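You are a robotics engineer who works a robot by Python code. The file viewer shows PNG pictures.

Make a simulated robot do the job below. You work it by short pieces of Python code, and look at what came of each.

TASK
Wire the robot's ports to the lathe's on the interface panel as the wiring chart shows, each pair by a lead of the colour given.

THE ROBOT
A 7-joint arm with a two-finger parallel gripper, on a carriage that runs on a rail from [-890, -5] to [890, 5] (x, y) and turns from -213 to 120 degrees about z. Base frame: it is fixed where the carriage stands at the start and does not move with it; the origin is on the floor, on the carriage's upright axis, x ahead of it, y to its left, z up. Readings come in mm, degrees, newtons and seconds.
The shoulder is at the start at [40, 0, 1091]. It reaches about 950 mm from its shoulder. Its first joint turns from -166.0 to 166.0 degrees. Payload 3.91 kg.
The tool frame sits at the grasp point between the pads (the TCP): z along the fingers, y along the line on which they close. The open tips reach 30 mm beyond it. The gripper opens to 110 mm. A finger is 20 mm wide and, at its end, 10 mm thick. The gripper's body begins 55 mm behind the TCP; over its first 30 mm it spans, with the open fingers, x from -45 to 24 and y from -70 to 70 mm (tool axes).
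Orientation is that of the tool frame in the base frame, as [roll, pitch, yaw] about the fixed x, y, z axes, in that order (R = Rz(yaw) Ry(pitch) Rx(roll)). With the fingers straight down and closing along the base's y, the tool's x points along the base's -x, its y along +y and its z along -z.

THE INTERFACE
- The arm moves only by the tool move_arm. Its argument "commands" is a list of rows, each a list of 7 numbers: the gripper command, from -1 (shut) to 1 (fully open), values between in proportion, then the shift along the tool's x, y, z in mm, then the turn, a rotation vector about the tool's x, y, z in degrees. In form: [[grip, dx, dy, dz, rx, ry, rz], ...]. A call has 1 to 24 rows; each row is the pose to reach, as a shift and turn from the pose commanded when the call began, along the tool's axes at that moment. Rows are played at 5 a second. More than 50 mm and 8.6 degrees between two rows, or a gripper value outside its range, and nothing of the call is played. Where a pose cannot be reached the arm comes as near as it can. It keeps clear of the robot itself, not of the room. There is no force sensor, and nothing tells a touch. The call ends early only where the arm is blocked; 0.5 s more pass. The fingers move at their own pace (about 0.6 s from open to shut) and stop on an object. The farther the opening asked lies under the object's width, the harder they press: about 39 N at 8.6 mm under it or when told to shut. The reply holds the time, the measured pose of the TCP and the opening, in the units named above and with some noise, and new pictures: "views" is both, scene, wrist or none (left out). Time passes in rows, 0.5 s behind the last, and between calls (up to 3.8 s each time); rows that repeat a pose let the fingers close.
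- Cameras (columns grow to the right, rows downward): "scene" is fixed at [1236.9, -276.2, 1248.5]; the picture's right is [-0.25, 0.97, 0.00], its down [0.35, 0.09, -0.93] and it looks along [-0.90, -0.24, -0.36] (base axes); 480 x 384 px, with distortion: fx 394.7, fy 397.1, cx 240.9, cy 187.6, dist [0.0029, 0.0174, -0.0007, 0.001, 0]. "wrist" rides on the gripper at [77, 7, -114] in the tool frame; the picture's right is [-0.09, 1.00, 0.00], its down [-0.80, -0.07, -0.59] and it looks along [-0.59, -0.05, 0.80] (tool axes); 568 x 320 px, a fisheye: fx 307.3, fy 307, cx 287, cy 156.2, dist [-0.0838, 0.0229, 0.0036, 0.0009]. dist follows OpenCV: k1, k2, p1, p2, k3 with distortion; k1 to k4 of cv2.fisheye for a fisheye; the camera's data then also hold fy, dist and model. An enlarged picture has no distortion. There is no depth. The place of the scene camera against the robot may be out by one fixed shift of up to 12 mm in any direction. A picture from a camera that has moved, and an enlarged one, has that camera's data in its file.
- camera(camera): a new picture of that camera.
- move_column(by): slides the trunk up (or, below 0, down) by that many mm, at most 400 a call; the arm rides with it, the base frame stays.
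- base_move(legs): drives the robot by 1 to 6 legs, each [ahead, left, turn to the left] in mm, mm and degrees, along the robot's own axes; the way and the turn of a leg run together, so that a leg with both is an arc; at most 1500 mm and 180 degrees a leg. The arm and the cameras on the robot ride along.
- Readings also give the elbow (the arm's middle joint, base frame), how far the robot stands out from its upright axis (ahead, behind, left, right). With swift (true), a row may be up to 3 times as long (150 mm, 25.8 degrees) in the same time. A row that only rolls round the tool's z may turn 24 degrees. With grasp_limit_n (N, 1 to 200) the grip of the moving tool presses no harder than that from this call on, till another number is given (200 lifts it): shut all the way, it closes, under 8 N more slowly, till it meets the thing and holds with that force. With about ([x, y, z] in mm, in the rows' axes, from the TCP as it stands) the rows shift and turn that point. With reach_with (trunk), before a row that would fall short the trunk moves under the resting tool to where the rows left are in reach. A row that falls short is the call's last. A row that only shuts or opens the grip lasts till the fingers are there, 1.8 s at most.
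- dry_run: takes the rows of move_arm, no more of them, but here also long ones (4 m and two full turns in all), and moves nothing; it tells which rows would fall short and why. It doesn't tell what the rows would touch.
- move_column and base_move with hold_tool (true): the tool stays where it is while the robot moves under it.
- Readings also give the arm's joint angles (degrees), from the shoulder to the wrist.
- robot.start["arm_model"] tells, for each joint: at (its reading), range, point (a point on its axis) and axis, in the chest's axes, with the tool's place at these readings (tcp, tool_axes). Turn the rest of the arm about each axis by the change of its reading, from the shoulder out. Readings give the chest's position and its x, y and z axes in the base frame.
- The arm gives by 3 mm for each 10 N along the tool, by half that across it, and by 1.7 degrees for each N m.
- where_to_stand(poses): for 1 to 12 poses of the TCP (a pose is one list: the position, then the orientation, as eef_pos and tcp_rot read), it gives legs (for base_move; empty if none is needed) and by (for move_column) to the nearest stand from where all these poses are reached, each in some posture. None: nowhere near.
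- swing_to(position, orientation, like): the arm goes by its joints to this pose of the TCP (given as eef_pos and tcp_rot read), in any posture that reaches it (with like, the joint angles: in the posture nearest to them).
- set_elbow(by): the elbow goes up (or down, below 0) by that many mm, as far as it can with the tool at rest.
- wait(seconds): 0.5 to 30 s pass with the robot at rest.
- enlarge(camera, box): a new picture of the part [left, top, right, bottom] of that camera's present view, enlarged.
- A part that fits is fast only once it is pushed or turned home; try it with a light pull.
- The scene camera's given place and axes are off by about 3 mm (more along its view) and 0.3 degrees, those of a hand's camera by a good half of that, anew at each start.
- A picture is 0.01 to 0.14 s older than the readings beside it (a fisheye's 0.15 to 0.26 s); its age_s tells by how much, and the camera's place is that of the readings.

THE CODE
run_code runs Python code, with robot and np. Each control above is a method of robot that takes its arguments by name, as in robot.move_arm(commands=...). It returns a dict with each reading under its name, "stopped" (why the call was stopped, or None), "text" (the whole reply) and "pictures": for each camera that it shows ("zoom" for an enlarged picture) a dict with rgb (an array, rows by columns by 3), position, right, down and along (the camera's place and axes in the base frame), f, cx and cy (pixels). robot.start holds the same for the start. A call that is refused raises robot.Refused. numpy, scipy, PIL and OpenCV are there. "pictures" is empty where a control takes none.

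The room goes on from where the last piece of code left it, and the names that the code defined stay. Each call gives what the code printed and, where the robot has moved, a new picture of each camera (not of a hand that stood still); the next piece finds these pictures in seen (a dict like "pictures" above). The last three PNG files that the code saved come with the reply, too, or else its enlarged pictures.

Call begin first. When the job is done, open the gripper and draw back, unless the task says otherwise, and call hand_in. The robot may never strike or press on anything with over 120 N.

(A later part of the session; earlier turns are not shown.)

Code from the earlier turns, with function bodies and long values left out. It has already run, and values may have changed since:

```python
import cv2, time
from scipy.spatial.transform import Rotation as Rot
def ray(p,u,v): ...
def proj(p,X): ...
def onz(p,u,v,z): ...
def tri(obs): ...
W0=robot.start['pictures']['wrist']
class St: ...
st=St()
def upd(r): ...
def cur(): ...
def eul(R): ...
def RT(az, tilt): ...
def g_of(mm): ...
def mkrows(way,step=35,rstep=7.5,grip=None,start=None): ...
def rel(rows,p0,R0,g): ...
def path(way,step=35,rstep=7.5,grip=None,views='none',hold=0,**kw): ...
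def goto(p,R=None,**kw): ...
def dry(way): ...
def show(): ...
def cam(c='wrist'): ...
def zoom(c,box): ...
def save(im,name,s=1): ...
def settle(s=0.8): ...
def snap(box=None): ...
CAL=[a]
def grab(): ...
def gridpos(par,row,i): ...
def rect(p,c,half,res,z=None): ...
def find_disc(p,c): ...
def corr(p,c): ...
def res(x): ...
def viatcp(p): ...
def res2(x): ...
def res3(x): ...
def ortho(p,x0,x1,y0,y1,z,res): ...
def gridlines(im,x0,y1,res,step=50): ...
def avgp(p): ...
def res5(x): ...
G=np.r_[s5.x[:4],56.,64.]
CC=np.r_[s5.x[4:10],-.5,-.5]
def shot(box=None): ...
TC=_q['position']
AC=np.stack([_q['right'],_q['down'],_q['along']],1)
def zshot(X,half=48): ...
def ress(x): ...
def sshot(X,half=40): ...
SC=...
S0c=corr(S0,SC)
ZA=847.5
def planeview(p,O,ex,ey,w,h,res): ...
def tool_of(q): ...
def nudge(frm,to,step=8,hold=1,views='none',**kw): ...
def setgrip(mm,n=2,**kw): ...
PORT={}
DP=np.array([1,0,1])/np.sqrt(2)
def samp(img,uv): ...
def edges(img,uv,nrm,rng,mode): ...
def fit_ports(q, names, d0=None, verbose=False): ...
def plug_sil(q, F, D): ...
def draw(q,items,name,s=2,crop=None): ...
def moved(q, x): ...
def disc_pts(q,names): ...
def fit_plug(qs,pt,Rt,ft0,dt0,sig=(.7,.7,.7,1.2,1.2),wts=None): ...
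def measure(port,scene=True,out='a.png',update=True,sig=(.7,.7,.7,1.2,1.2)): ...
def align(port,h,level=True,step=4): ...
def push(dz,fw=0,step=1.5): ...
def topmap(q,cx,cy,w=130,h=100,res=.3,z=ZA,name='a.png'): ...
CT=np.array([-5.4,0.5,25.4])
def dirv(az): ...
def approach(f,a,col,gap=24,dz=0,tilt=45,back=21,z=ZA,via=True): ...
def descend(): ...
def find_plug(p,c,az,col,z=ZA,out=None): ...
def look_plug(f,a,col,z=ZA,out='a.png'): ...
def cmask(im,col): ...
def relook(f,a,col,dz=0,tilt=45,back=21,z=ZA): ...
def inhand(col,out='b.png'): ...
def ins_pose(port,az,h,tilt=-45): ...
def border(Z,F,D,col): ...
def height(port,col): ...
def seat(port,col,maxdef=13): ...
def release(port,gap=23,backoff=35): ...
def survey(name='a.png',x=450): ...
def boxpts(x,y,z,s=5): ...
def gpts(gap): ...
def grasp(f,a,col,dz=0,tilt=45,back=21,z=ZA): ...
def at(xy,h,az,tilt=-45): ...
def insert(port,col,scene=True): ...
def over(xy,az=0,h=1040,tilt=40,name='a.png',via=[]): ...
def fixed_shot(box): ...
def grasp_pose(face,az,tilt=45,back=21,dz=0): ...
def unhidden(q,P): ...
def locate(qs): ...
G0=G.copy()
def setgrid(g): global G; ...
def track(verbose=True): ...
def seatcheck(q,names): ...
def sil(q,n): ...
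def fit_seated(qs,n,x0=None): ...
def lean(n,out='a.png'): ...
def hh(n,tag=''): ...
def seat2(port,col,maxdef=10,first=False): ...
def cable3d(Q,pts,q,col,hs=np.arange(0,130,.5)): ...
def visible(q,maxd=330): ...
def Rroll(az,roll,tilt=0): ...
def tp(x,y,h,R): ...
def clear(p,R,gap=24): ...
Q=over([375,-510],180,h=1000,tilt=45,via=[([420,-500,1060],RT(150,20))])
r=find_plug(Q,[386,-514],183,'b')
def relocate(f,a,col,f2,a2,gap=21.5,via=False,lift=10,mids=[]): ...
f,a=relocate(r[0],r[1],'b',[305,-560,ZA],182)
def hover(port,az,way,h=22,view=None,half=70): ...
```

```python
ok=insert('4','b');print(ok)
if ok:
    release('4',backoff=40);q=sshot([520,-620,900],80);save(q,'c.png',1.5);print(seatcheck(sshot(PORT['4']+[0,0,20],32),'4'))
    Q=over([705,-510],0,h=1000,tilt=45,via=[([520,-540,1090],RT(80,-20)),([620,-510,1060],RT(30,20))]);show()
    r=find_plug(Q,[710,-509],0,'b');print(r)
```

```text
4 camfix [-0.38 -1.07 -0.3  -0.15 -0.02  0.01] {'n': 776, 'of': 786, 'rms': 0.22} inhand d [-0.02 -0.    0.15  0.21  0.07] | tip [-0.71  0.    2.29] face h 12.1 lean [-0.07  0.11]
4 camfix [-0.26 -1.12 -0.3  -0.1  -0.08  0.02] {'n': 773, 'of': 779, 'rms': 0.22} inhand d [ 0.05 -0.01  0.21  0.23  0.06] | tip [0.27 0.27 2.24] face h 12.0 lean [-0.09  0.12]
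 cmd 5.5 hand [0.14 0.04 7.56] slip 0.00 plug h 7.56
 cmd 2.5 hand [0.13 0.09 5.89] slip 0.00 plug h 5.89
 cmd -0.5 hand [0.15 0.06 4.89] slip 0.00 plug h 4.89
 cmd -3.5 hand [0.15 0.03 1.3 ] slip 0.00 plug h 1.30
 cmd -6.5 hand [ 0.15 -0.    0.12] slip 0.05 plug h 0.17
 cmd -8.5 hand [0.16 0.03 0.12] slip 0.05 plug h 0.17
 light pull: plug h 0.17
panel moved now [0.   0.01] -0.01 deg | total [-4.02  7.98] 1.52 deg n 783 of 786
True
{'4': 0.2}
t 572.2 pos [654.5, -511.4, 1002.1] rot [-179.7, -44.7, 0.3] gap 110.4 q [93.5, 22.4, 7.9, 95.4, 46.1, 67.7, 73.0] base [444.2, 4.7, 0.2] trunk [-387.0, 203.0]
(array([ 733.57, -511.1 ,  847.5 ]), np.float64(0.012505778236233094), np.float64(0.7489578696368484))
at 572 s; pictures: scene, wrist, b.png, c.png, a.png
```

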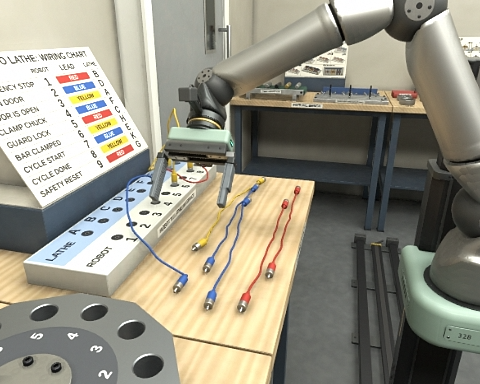

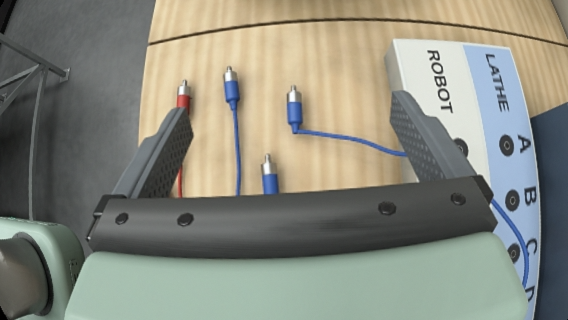

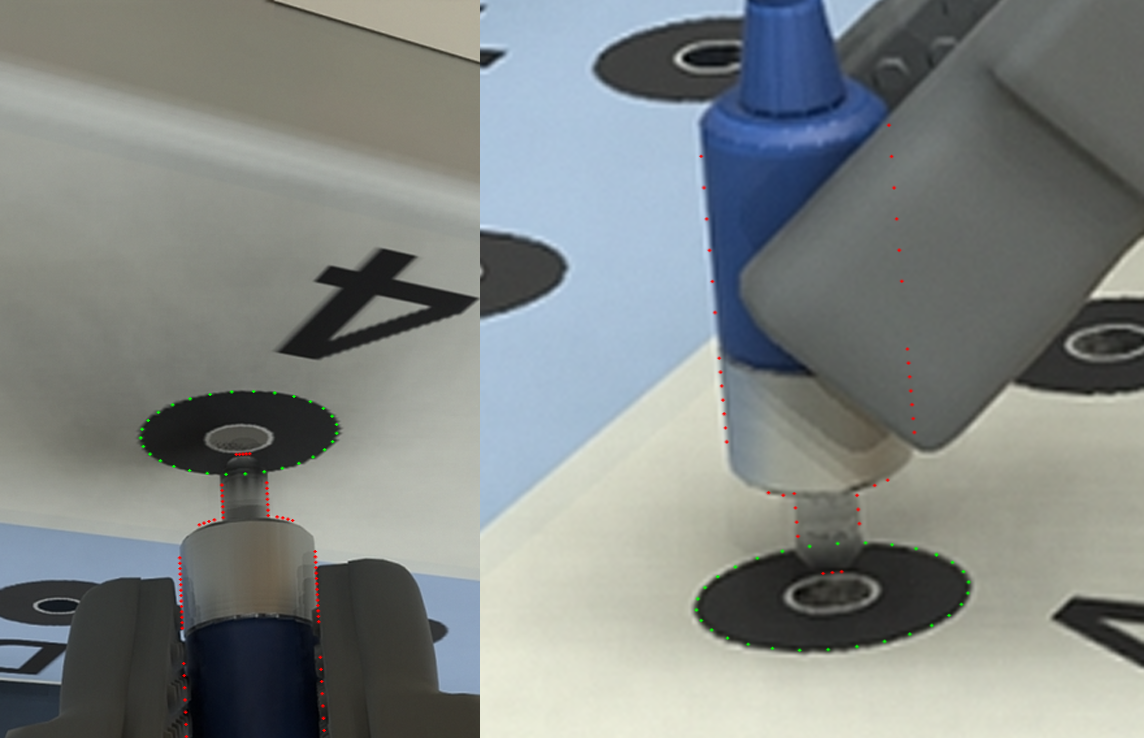

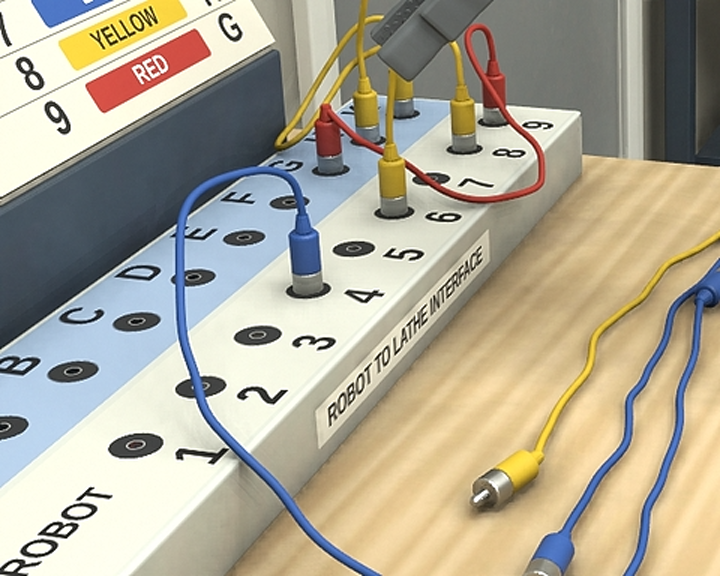

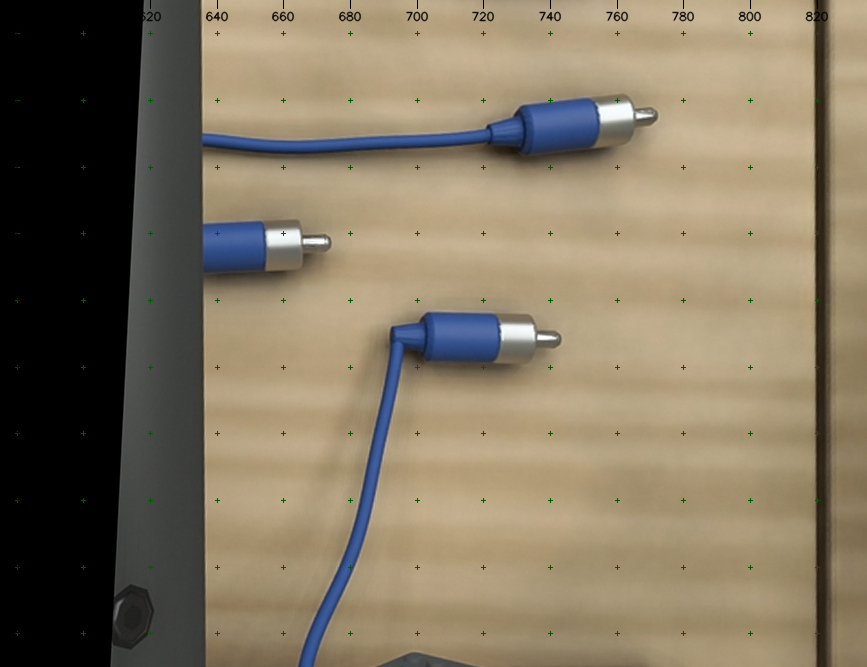

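```python
print(tri([(corr(avgp(CAL[4]),CC),57,173),(S0c,149,150)]),tri([(corr(avgp(CAL[4]),CC),400,146),(S0c,23,207)]))
f,a=approach(r[0],r[1],'b',gap=23,via=False);grasp(f,a,'b');show()
```

```text
(array([ 301.83, -769.05,  947.42]), array([2.3, 2.3])) (array([ 700.69, -822.48,  940.14]), array([4.51, 4.51]))
plug [ 733.54 -511.16  847.5 ] az -3.6 w 0.62 err [-1.16 -1.77  9.04]
at grasp err [ 0.1   1.19 -1.17]
plug [ 733.18 -509.43  847.5 ] az -1.1 w 0.59 err [ 0.54  1.   -1.17]
plug [ 732.38 -511.72  847.5 ] az -0.7 w 0.59 err [0.42 1.7  0.54]
inhand s -0.8 fit [-0.36  0.09 -0.17 -0.09  0.72] gap 13.5
t 581.2 pos [698.4, -508.3, 914.5] rot [-179.5, -44.9, -1.5] gap 13.5 q [90.2, 28.3, 10.1, 101.4, 50.8, 55.0, 67.5] base [444.2, 4.7, 0.2] trunk [-387.0, 203.0]
at 581 s; pictures: scene, wrist, a.png, b.png
```

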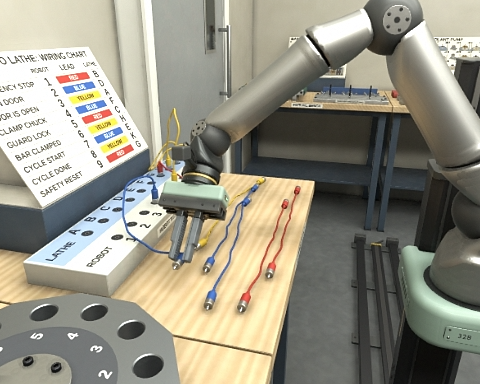

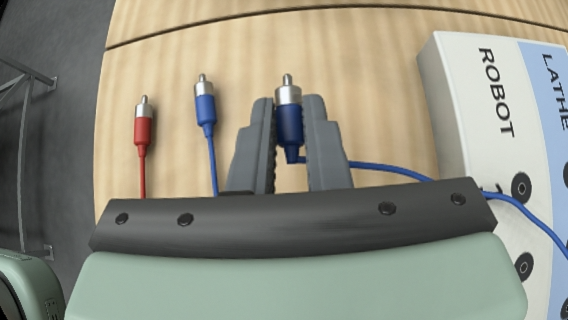

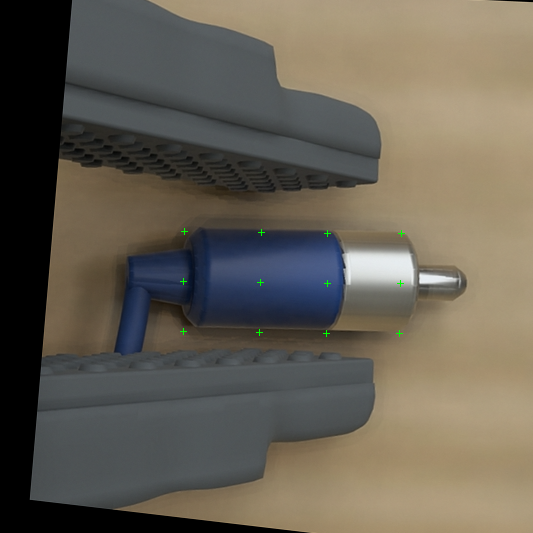

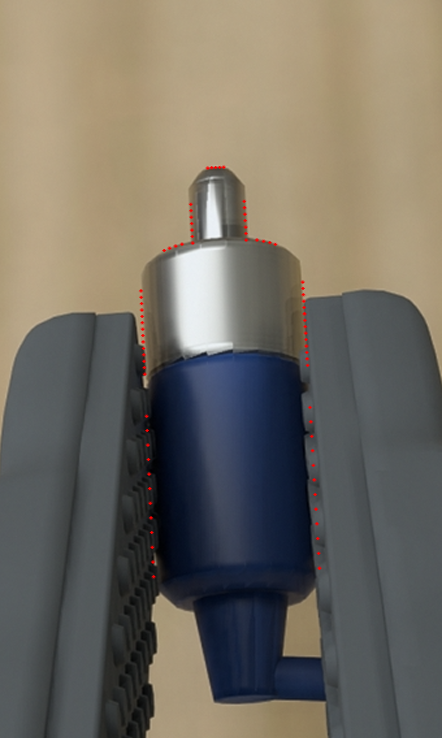

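```python
def fakecam(p,R):
    c=dict(W0);c['position']=np.array(p)+R@TC;c['right'],c['down'],c['along']=(R@AC).T;c['cx']-=.5;c['cy']-=.5;return c
c=fakecam([330,-610.5,1130],RT(90,-2));print(proj(c,PORT['F']))
print(tri([(c,255,172),(S0c,149,150)]),tri([(c,497,125),(S0c,23,207)]))
c2=corr(avgp(CAL[1]),CC);print(tri([(c2,507,164),(S0c,23,207)]))
q=corr(zoom('scene',[100,110,180,174]),SC);save(q,'a.png',1.5)
```

```text
[333.78 104.75]
(array([ 270.69, -789.91,  937.  ]), array([3.09, 3.09])) (array([ 684.26, -802.24,  913.72]), array([39.71, 39.71]))
(array([ 704.46, -808.84,  939.45]), array([11.76, 11.76]))
at 581 s; pictures: a.png
```

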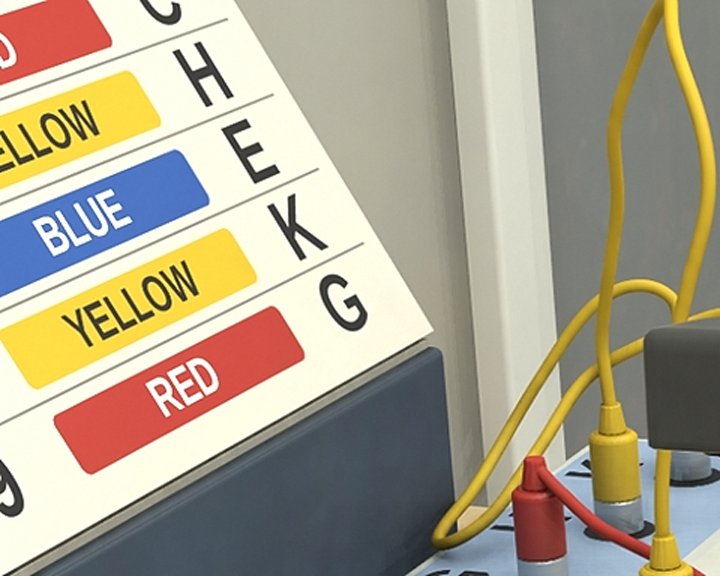

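```python
way=[at((620,-580),130,10,0),at((540,-700),170,40,-40),at((455,-768),150,45),at((440,-762),70,40)]
t=dry(way+[ins_pose('F',15,25),ins_pose('F',15,-9)]);print(t,[clear(*w)['stand'] for w in way],clear(*ins_pose('F',15,0)))
assert t.startswith('every')
path(way[:3],step=12,rstep=4);settle(.5);show();save(sshot([450,-720,960],70),'a.png',1.5)
path(way[3:],step=8,rstep=4);settle(.5);show();save(sshot([450,-720,930],60),'b.png',1.5)
```

```text
every row is in reach [213.6, 139.8, 86.4, 29.4] {'panel': 5.8, 'stand': 38.1, 'plugs': {}}
t 590.3 pos [468.9, -751.8, 1069.6] rot [179.8, 44.8, 44.5] gap 13.5 q [77.1, 46.0, -13.4, 44.9, -27.1, 62.1, 58.2] base [444.2, 4.7, 0.2] trunk [-387.0, 203.0]
t 593.5 pos [455.5, -748.1, 990.1] rot [180.0, 45.3, 40.4] gap 13.5 q [75.4, 47.2, -15.8, 56.0, -30.8, 54.3, 69.0] base [444.2, 4.7, 0.2] trunk [-387.0, 203.0]
at 593 s; pictures: scene, wrist, a.png, b.png
```

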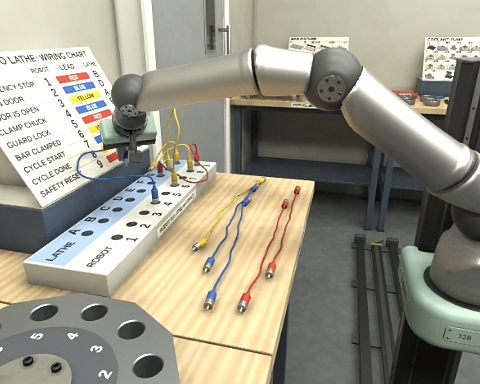

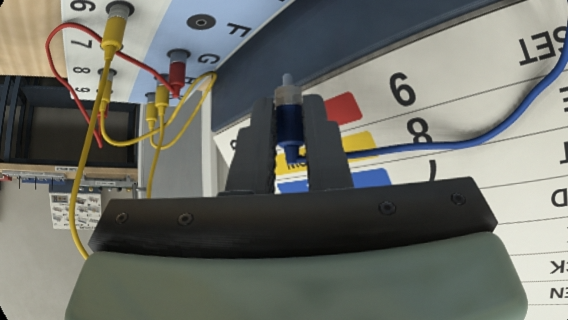

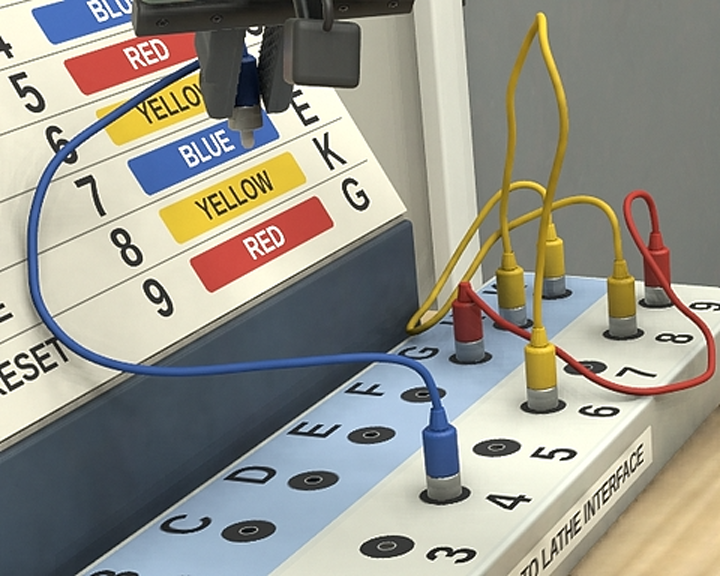

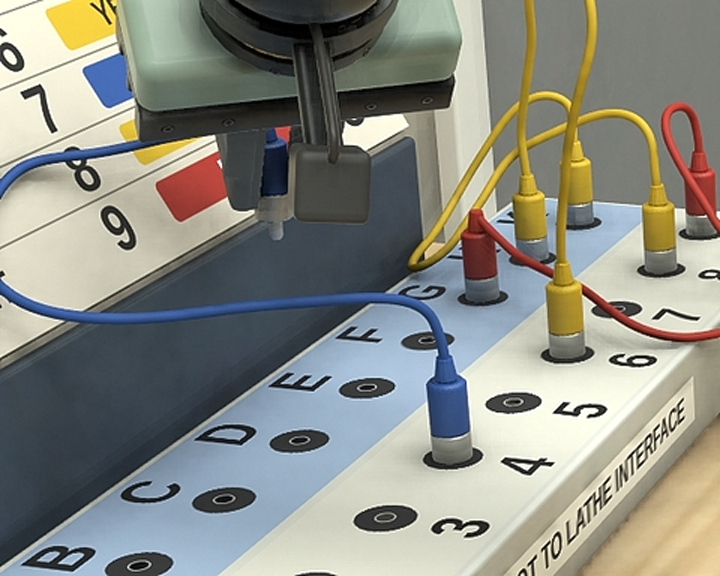

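```python
hover('F',15,[at((390,-742),55,18)],view=[430,-720,930],half=60)
```

```text
every row is in reach {'panel': 5.8, 'stand': 38.1, 'plugs': {}}
t 596.3 pos [403.3, -724.5, 940.0] rot [180.0, 44.9, 14.9] gap 13.5 q [76.4, 56.2, -22.2, 48.0, -27.2, 69.2, 85.6] base [444.2, 4.7, 0.2] trunk [-387.0, 203.0]
panel moved now [ 0.01 -0.01] 0.00 deg | total [-4.02  7.98] 1.53 deg n 1013 of 1013
F camfix [-0.23  0.18 -0.84  0.02  0.23 -0.06] {'n': 313, 'of': 328, 'rms': 0.34} inhand d [-0.93  0.01  0.44  0.04 -0.09] | tip [-0.82  0.44 11.12] face h 20.9 lean [-0.04 -0.59]
at 596 s; pictures: scene, wrist, a.png, c.png
```

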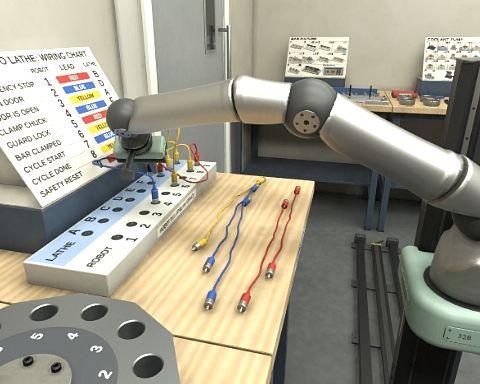

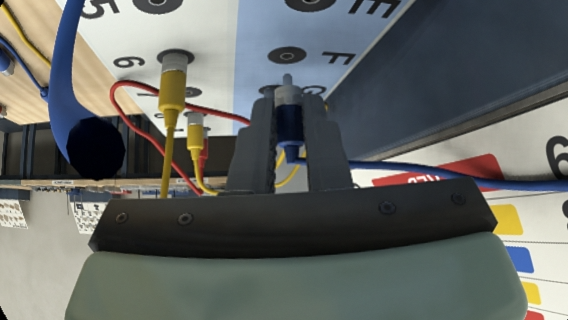

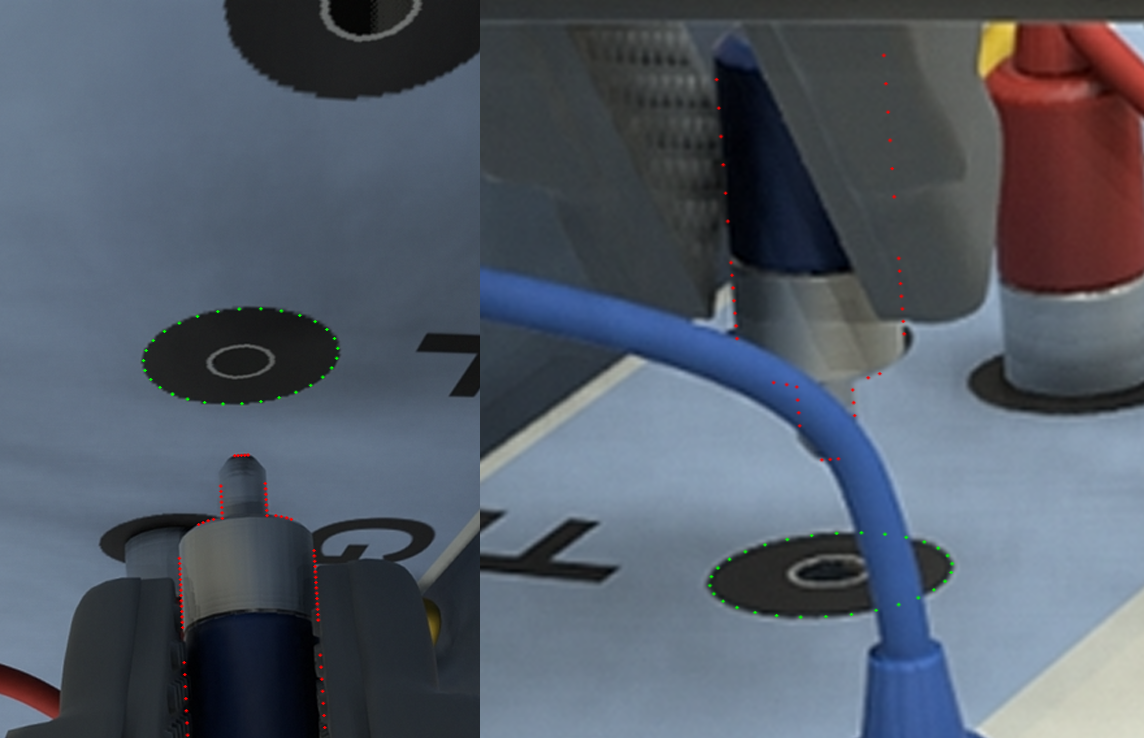

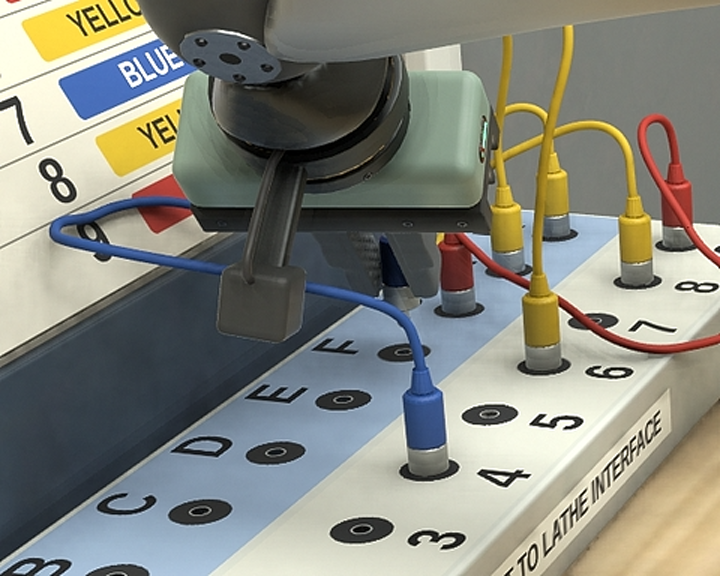

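```python
ok=insert('F','b');print(ok)
if ok:
    setgrip(22,n=3);p,R=cur();goto(p-R[:,2]*30+[0,0,3],R,step=8);goto(p-R[:,2]*35+[0,10,70],R,step=10);settle(.5)
    save(sshot([430,-720,940],60),'a.png',1.5)
    goto([520,-600,1100],RT(50,-30),step=20);settle(.5)
    q=sshot([420,-720,930],50);save(q,'c.png',1.5);print(seatcheck(q,'F4G6'))
```

```text
F camfix [-1.29  1.14 -0.46  0.01  0.26  0.02] {'n': 349, 'of': 365, 'rms': 0.29} inhand d [0.65 0.04 0.12 2.65 0.09] | tip [1.16 0.57 2.83] face h 12.6 lean [2.41 0.52]
 cmd 5.5 hand [-0.01 -0.02  7.25] slip 0.00 plug h 7.25
 cmd 2.5 hand [-0.02 -0.09  5.85] slip 0.00 plug h 5.85
 cmd -0.5 hand [ 0.01 -0.08  4.65] slip 0.00 plug h 4.65
 cmd -3.5 hand [-0.06 -0.05  1.24] slip 0.00 plug h 1.24
 cmd -6.5 hand [-0.06 -0.07  0.06] slip 0.00 plug h 0.06
 cmd -8.5 hand [-0.08 -0.07  0.05] slip 0.05 plug h 0.10
 light pull: plug h 0.12
panel moved now [-0.   -0.01] 0.00 deg | total [-4.02  7.97] 1.53 deg n 977 of 977
True
{'F': 0.5, '4': 0.45, 'G': 0.5, '6': 0.35}
at 619 s; pictures: scene, wrist, b.png, a.png, c.png
```

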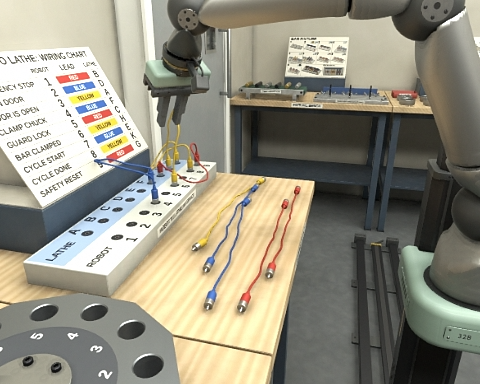

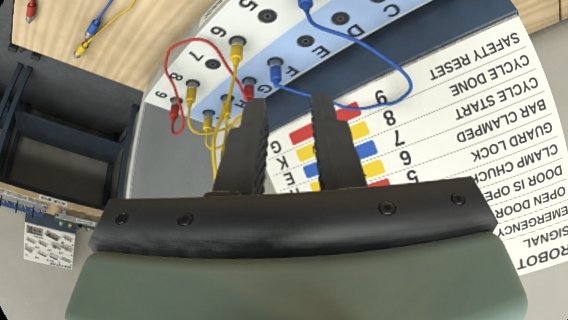

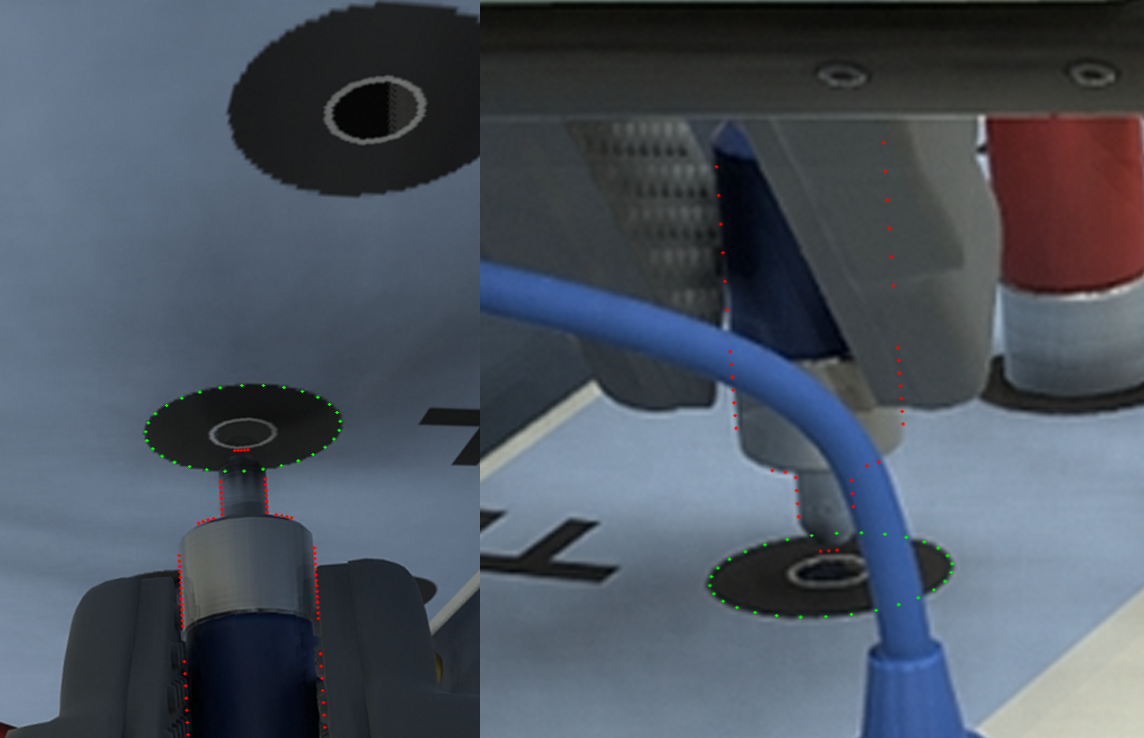

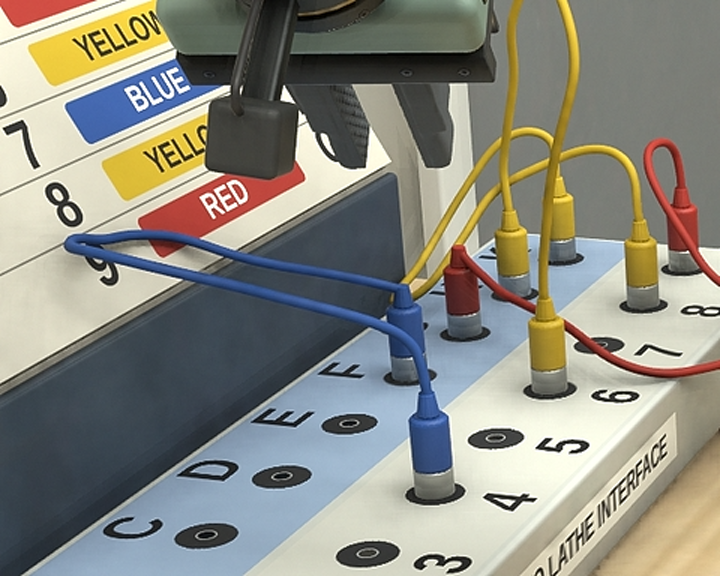

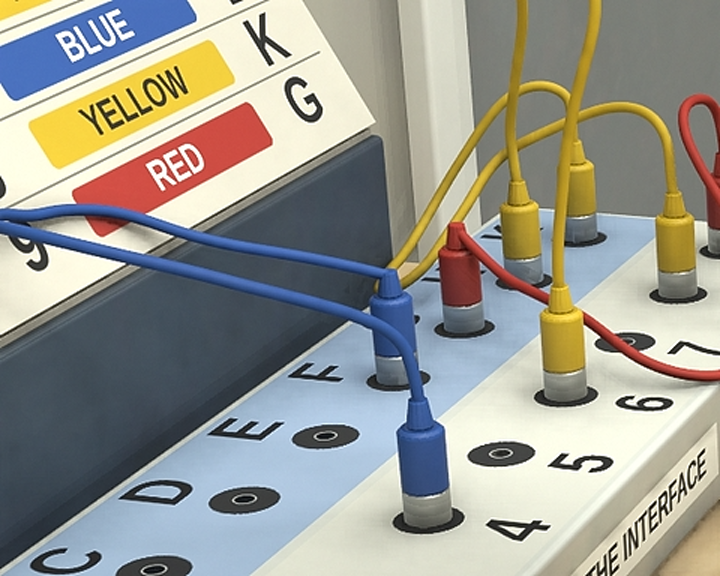

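```python
goto([420,-480,1110],RT(100,-10));upd(robot.base_move(legs=[[-70,0,0]],hold_tool=True))
Q=over([260,-495],180,h=1000,tilt=45,via=[([340,-480,1070],RT(150,20))]);show()
r=find_plug(Q,[257,-486],175,'b');print(r)
```

```text
t 626.5 pos [311.6, -495.7, 998.2] rot [179.7, -44.8, -179.8] gap 109.7 q [82.0, 20.1, -4.2, 98.9, -46.0, 72.2, -66.9] base [373.8, 0.7, -0.2] trunk [-386.0, 204.0]
(array([ 236.66, -485.07,  847.5 ]), np.float64(173.09206839358177), np.float64(0.7729807607610282))
at 626 s; pictures: scene, wrist, a.png
```

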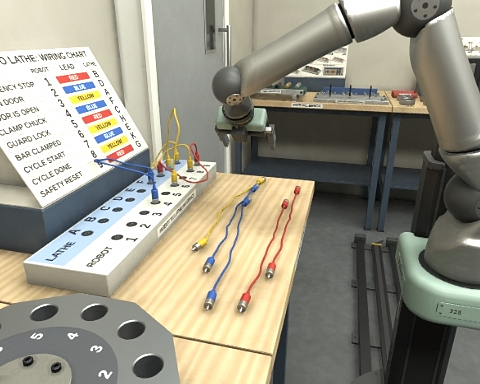

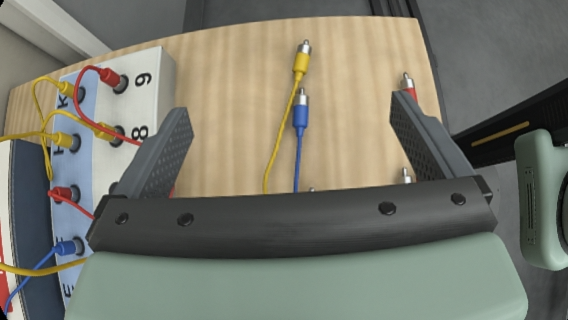

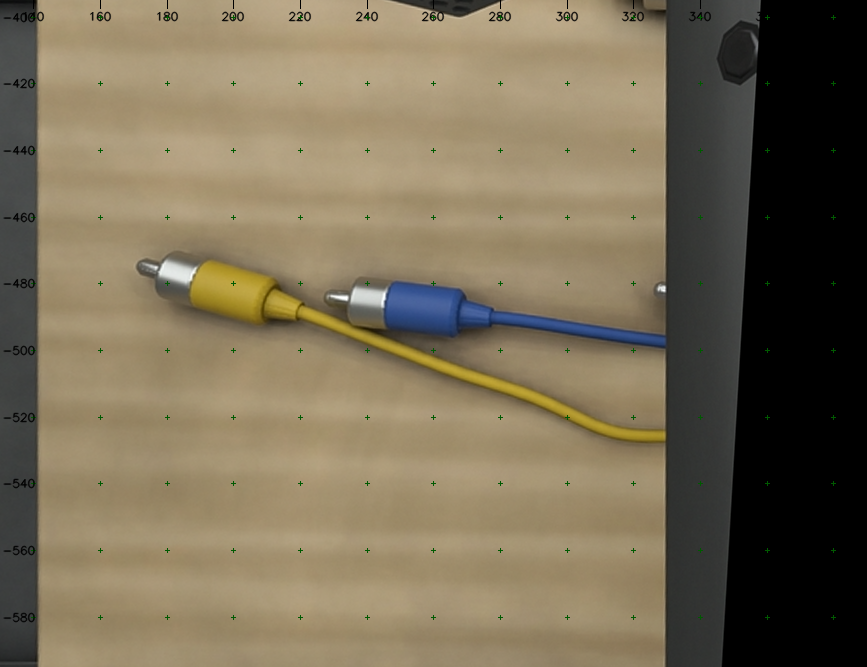

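```python
def cmask(im,col):
    h=cv2.cvtColor(cv2.GaussianBlur(np.ascontiguousarray(im).astype(np.uint8),(3,3),0),cv2.COLOR_RGB2HSV).astype(int);H,S,Vv=h[...,0],h[...,1],h[...,2]
    if col=='y': m=((H>=19)&(H<=34)&(S>125)&(Vv>45))|((H>=21)&(H<=34)&(S>85)&(Vv>90))
    if col=='b': m=(H>=103)&(H<=130)&(S>50)&(Vv>22)
    if col=='r': m=((H<=8)|(H>=170))&(S>70)&(Vv>28)
    return m.astype(np.uint8)
FT=CT+DP*21+np.array([.707,0,-.707])*.2
f,a=relocate(r[0],r[1],'b',[185,-535,ZA],188,lift=14)
grasp(f,a,'b');show()
goto([170,-520,940],RT(185,35),step=10);settle(.5)
save(sshot([420,-510,870],85),'c.png',1.7)
```

```text
plug [ 236.79 -484.89  847.5 ] az 172.8 w 0.84 err [-0.17  0.71  7.84]
at grasp err [0.74 0.91 1.18]
plug [ 237.51 -484.75  847.5 ] az 172.7 w 0.76 err [0.02 0.82 1.18]
plug [ 186.47 -534.06  847.5 ] az 188.8 w 0.58 err [ 0.56 -1.2   4.79]
at grasp err [ 0.07 -0.09 -0.26]
plug [ 187.19 -535.54  847.5 ] az 186.8 w 0.60 err [-0.8   2.6  -0.26]
plug [ 186.71 -535.05  847.5 ] az 186.1 w 0.60 err [-0.44  0.17 -1.66]
inhand s 0.2 fit [ 0.28 -0.05 -0.19  0.28 -0.47] gap 13.4
t 644.8 pos [221.3, -532.1, 912.3] rot [-180.0, -44.7, -173.0] gap 13.4 q [91.4, 28.8, -5.4, 100.4, -54.1, 53.6, -68.2] base [373.8, 0.7, -0.2] trunk [-386.0, 204.0]
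at 647 s; pictures: scene, wrist, a.png, b.png, c.png
```

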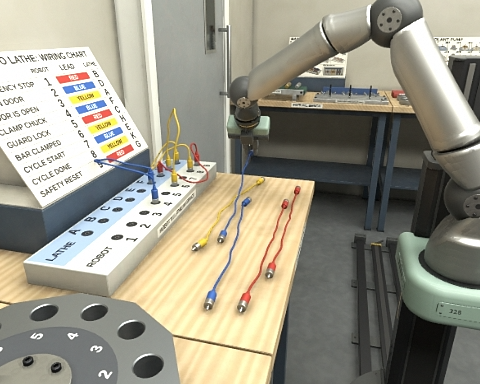

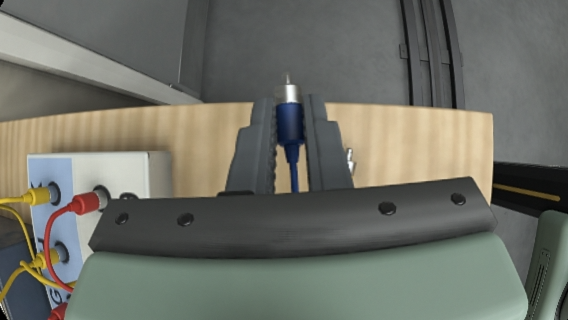

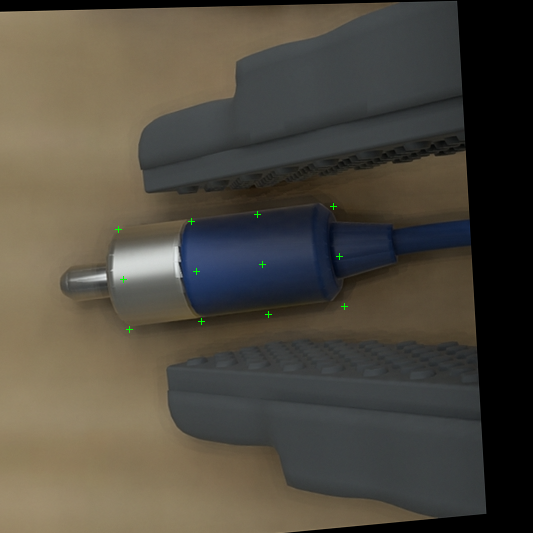

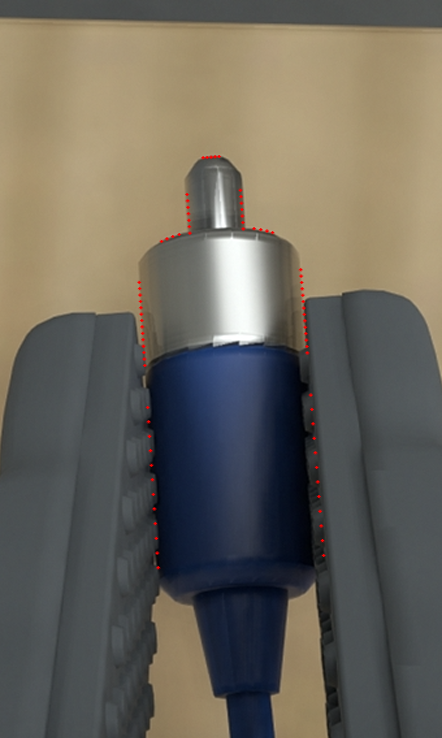

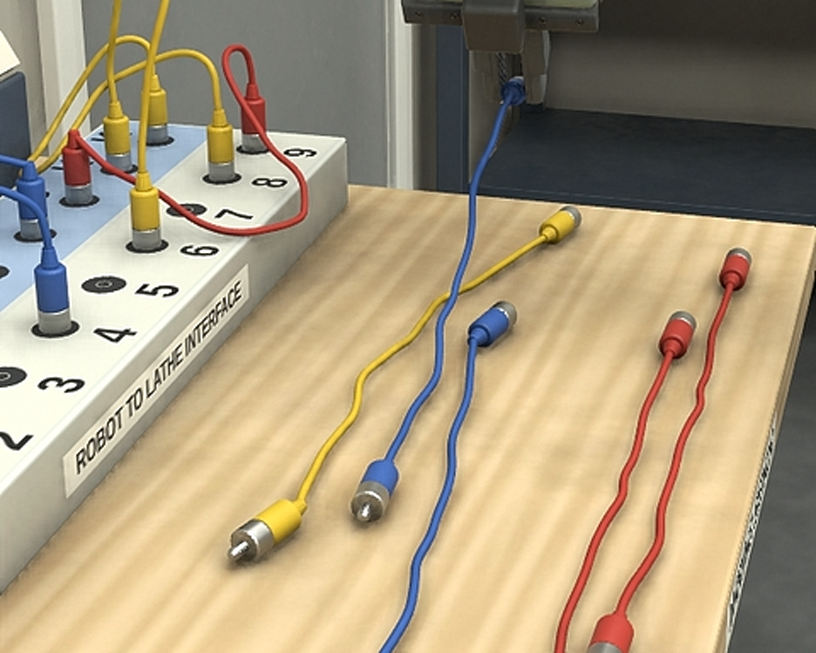

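```python
way=[at((260,-540),110,160,0),at((350,-570),150,125,-35),at((420,-630),130,100),at((430,-700),80,92)]
print(dry(way+[ins_pose('E',90,25),ins_pose('E',90,-9)]),clear(*ins_pose('E',90,0)))
path(way[:3],step=12,rstep=4);settle(.5);save(sshot([470,-620,950],80),'a.png',1.5)
path(way[3:],step=8,rstep=4);settle(.5);save(sshot([470,-640,930],70),'b.png',1.5);show()
```

```text
every row is in reach {'panel': 6.8, 'stand': 71.7, 'plugs': {'4': 15.0, '6': 15.7}}
t 658.4 pos [428.7, -679.2, 1000.0] rot [-180.0, 45.1, 91.9] gap 13.4 q [83.3, 25.5, -7.6, 90.4, 11.3, 19.5, -9.8] base [373.8, 0.7, -0.2] trunk [-386.0, 204.0]
at 658 s; pictures: scene, wrist, a.png, b.png
```

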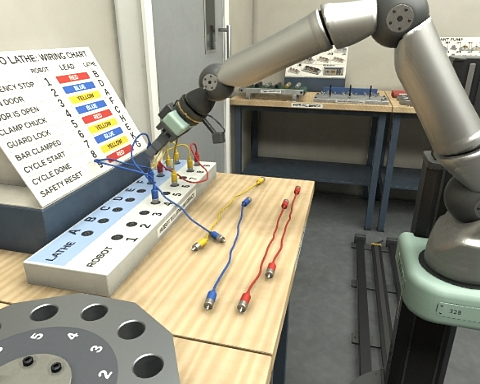

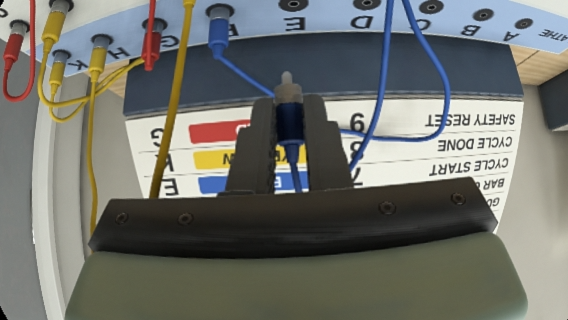

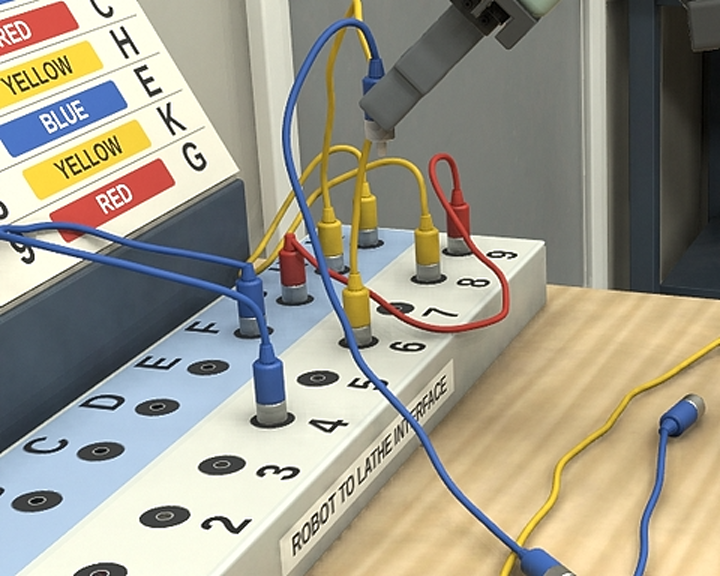

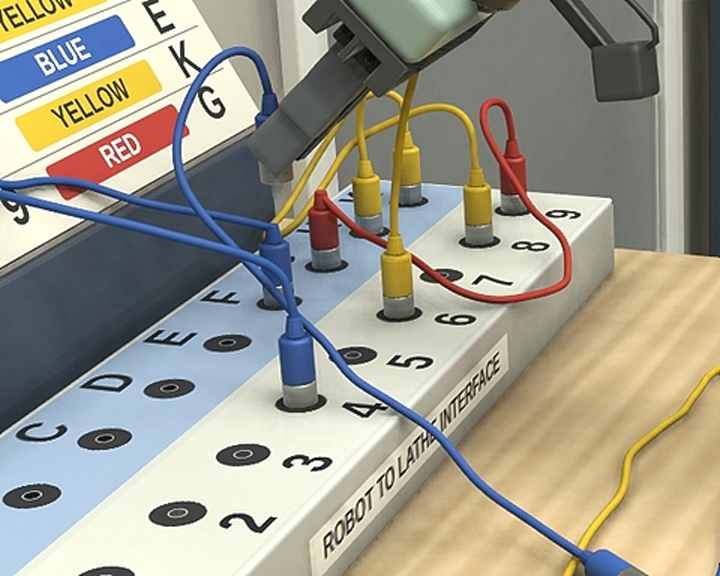

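```python
hover('E',90,[at((436,-722),50,90)],view=[480,-620,910],half=80)
```

```text
every row is in reach {'panel': 6.8, 'stand': 71.7, 'plugs': {'4': 15.0, '6': 15.7}}
t 660.9 pos [437.4, -707.1, 942.6] rot [-179.9, 44.8, 90.2] gap 13.4 q [81.4, 33.1, -9.1, 88.0, 11.5, 14.7, -7.1] base [373.8, 0.7, -0.2] trunk [-386.0, 204.0]
panel moved now [-0.    0.01] -0.00 deg | total [-4.02  7.97] 1.53 deg n 969 of 969
E camfix [ 0.46 -0.54 -0.46 -0.17  0.12 -0.11] {'n': 595, 'of': 597, 'rms': 0.16} inhand d [ 0.46 -0.   -0.16 -0.11  0.08] | tip [-0.24  0.57 12.98] face h 22.8 lean [-0.54  0.22]
at 661 s; pictures: scene, wrist, a.png, c.png
```

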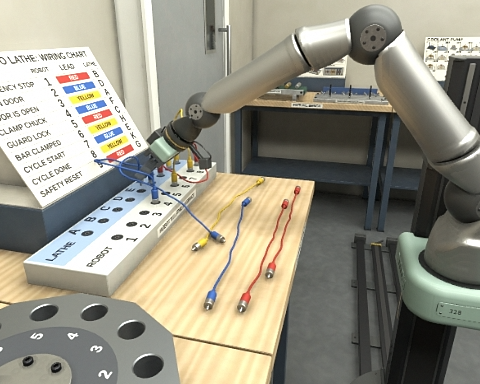

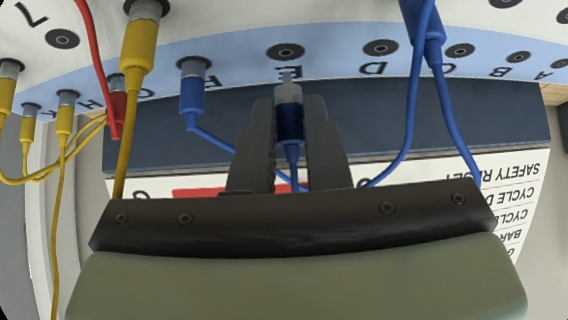

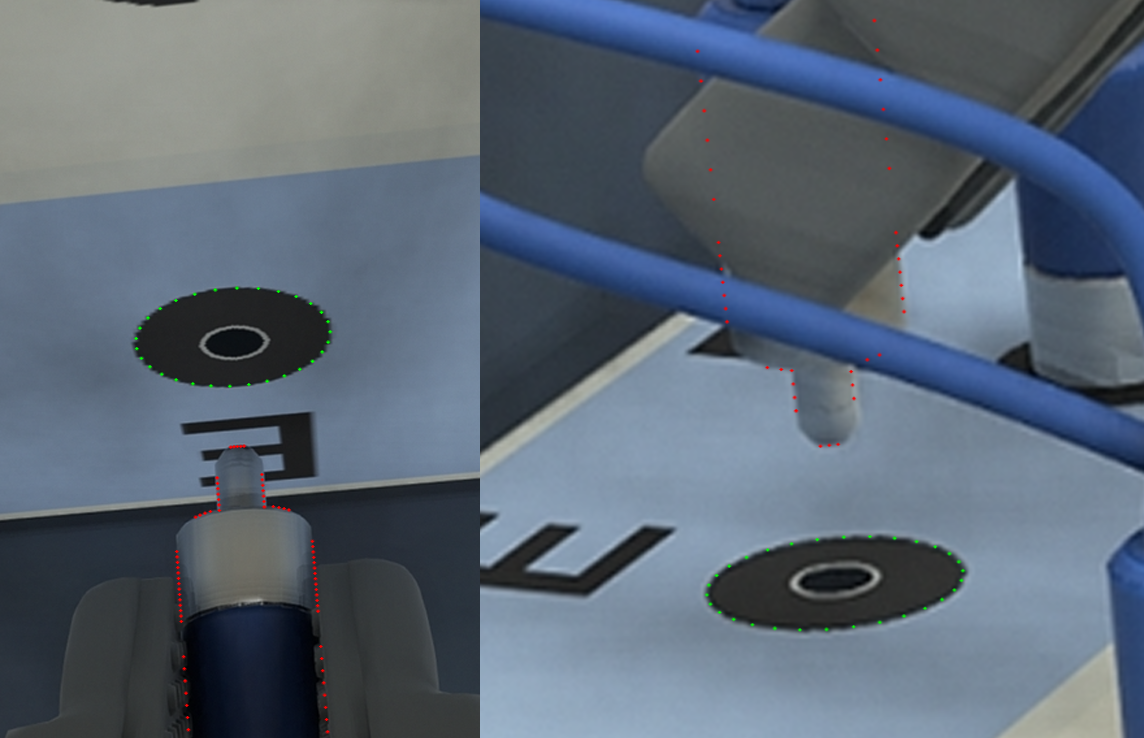

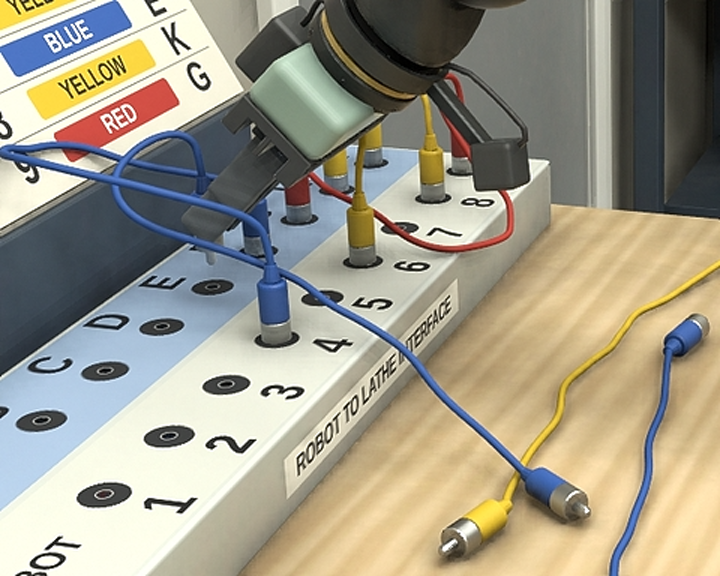

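```python
def backout(d1=40,d2=60,up=45):
    setgrip(22,n=3);p,R=cur();h=R[:,2]*[1,1,0];h/=np.linalg.norm(h)
    goto(p-R[:,2]*d1+[0,0,2],R,step=8);goto(p-R[:,2]*d1-h*d2+[0,0,up],R,step=12);settle(.5)
ok=insert('E','b');print(ok)
if ok:
    backout();q=sshot([450,-680,920],55);save(q,'c.png',1.5);print(seatcheck(q,'E4F'))
    Q=over([530,-505],40,h=1000,tilt=45,via=[([470,-520,1090],RT(70,-10))]);show()
    r=find_plug(Q,[528,-497],40,'b');print(r)
```

```text
E camfix [-1.31  0.03 -0.71 -0.19  0.09 -0.03] {'n': 677, 'of': 689, 'rms': 0.21} inhand d [0.16 0.04 0.35 0.41 0.64] | tip [-0.78  0.39  2.  ] face h 11.8 lean [0.58 0.72]
E camfix [-0.71  0.23 -0.1  -0.18  0.06  0.04] {'n': 685, 'of': 695, 'rms': 0.2} inhand d [0.15 0.04 0.26 0.26 0.54] | tip [0.17 0.55 2.22] face h 12.0 lean [0.48 0.56]
 cmd 5.5 hand [ 0.1  -0.24  7.65] slip 0.00 plug h 7.65
 cmd 2.5 hand [ 0.08 -0.29  5.96] slip 0.00 plug h 5.96
 cmd -0.5 hand [ 0.08 -0.27  5.16] slip 0.00 plug h 5.16
 cmd -3.5 hand [ 0.06 -0.25  4.06] slip 0.05 plug h 4.11
 cmd -6.5 hand [ 0.08 -0.29  0.03] slip 0.05 plug h 0.08
 cmd -8.5 hand [ 0.08 -0.29  0.01] slip 0.05 plug h 0.06
 light pull: plug h 0.10
panel moved now [ 0. -0.] 0.00 deg | total [-4.02  7.97] 1.53 deg n 893 of 918
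True
{'E': 0.65, '4': 0.5, 'F': 0.55}
t 685.7 pos [493.3, -537.8, 1000.3] rot [-179.6, -44.9, 39.6] gap 109.9 q [84.0, 41.6, -16.5, 64.7, 40.3, 109.8, 42.1] base [373.8, 0.7, -0.2] trunk [-386.0, 204.0]
(array([ 554.81, -487.46,  847.5 ]), np.float64(53.96003106688977), np.float64(0.8041349306341039))
at 686 s; pictures: scene, wrist, b.png, c.png, a.png
```

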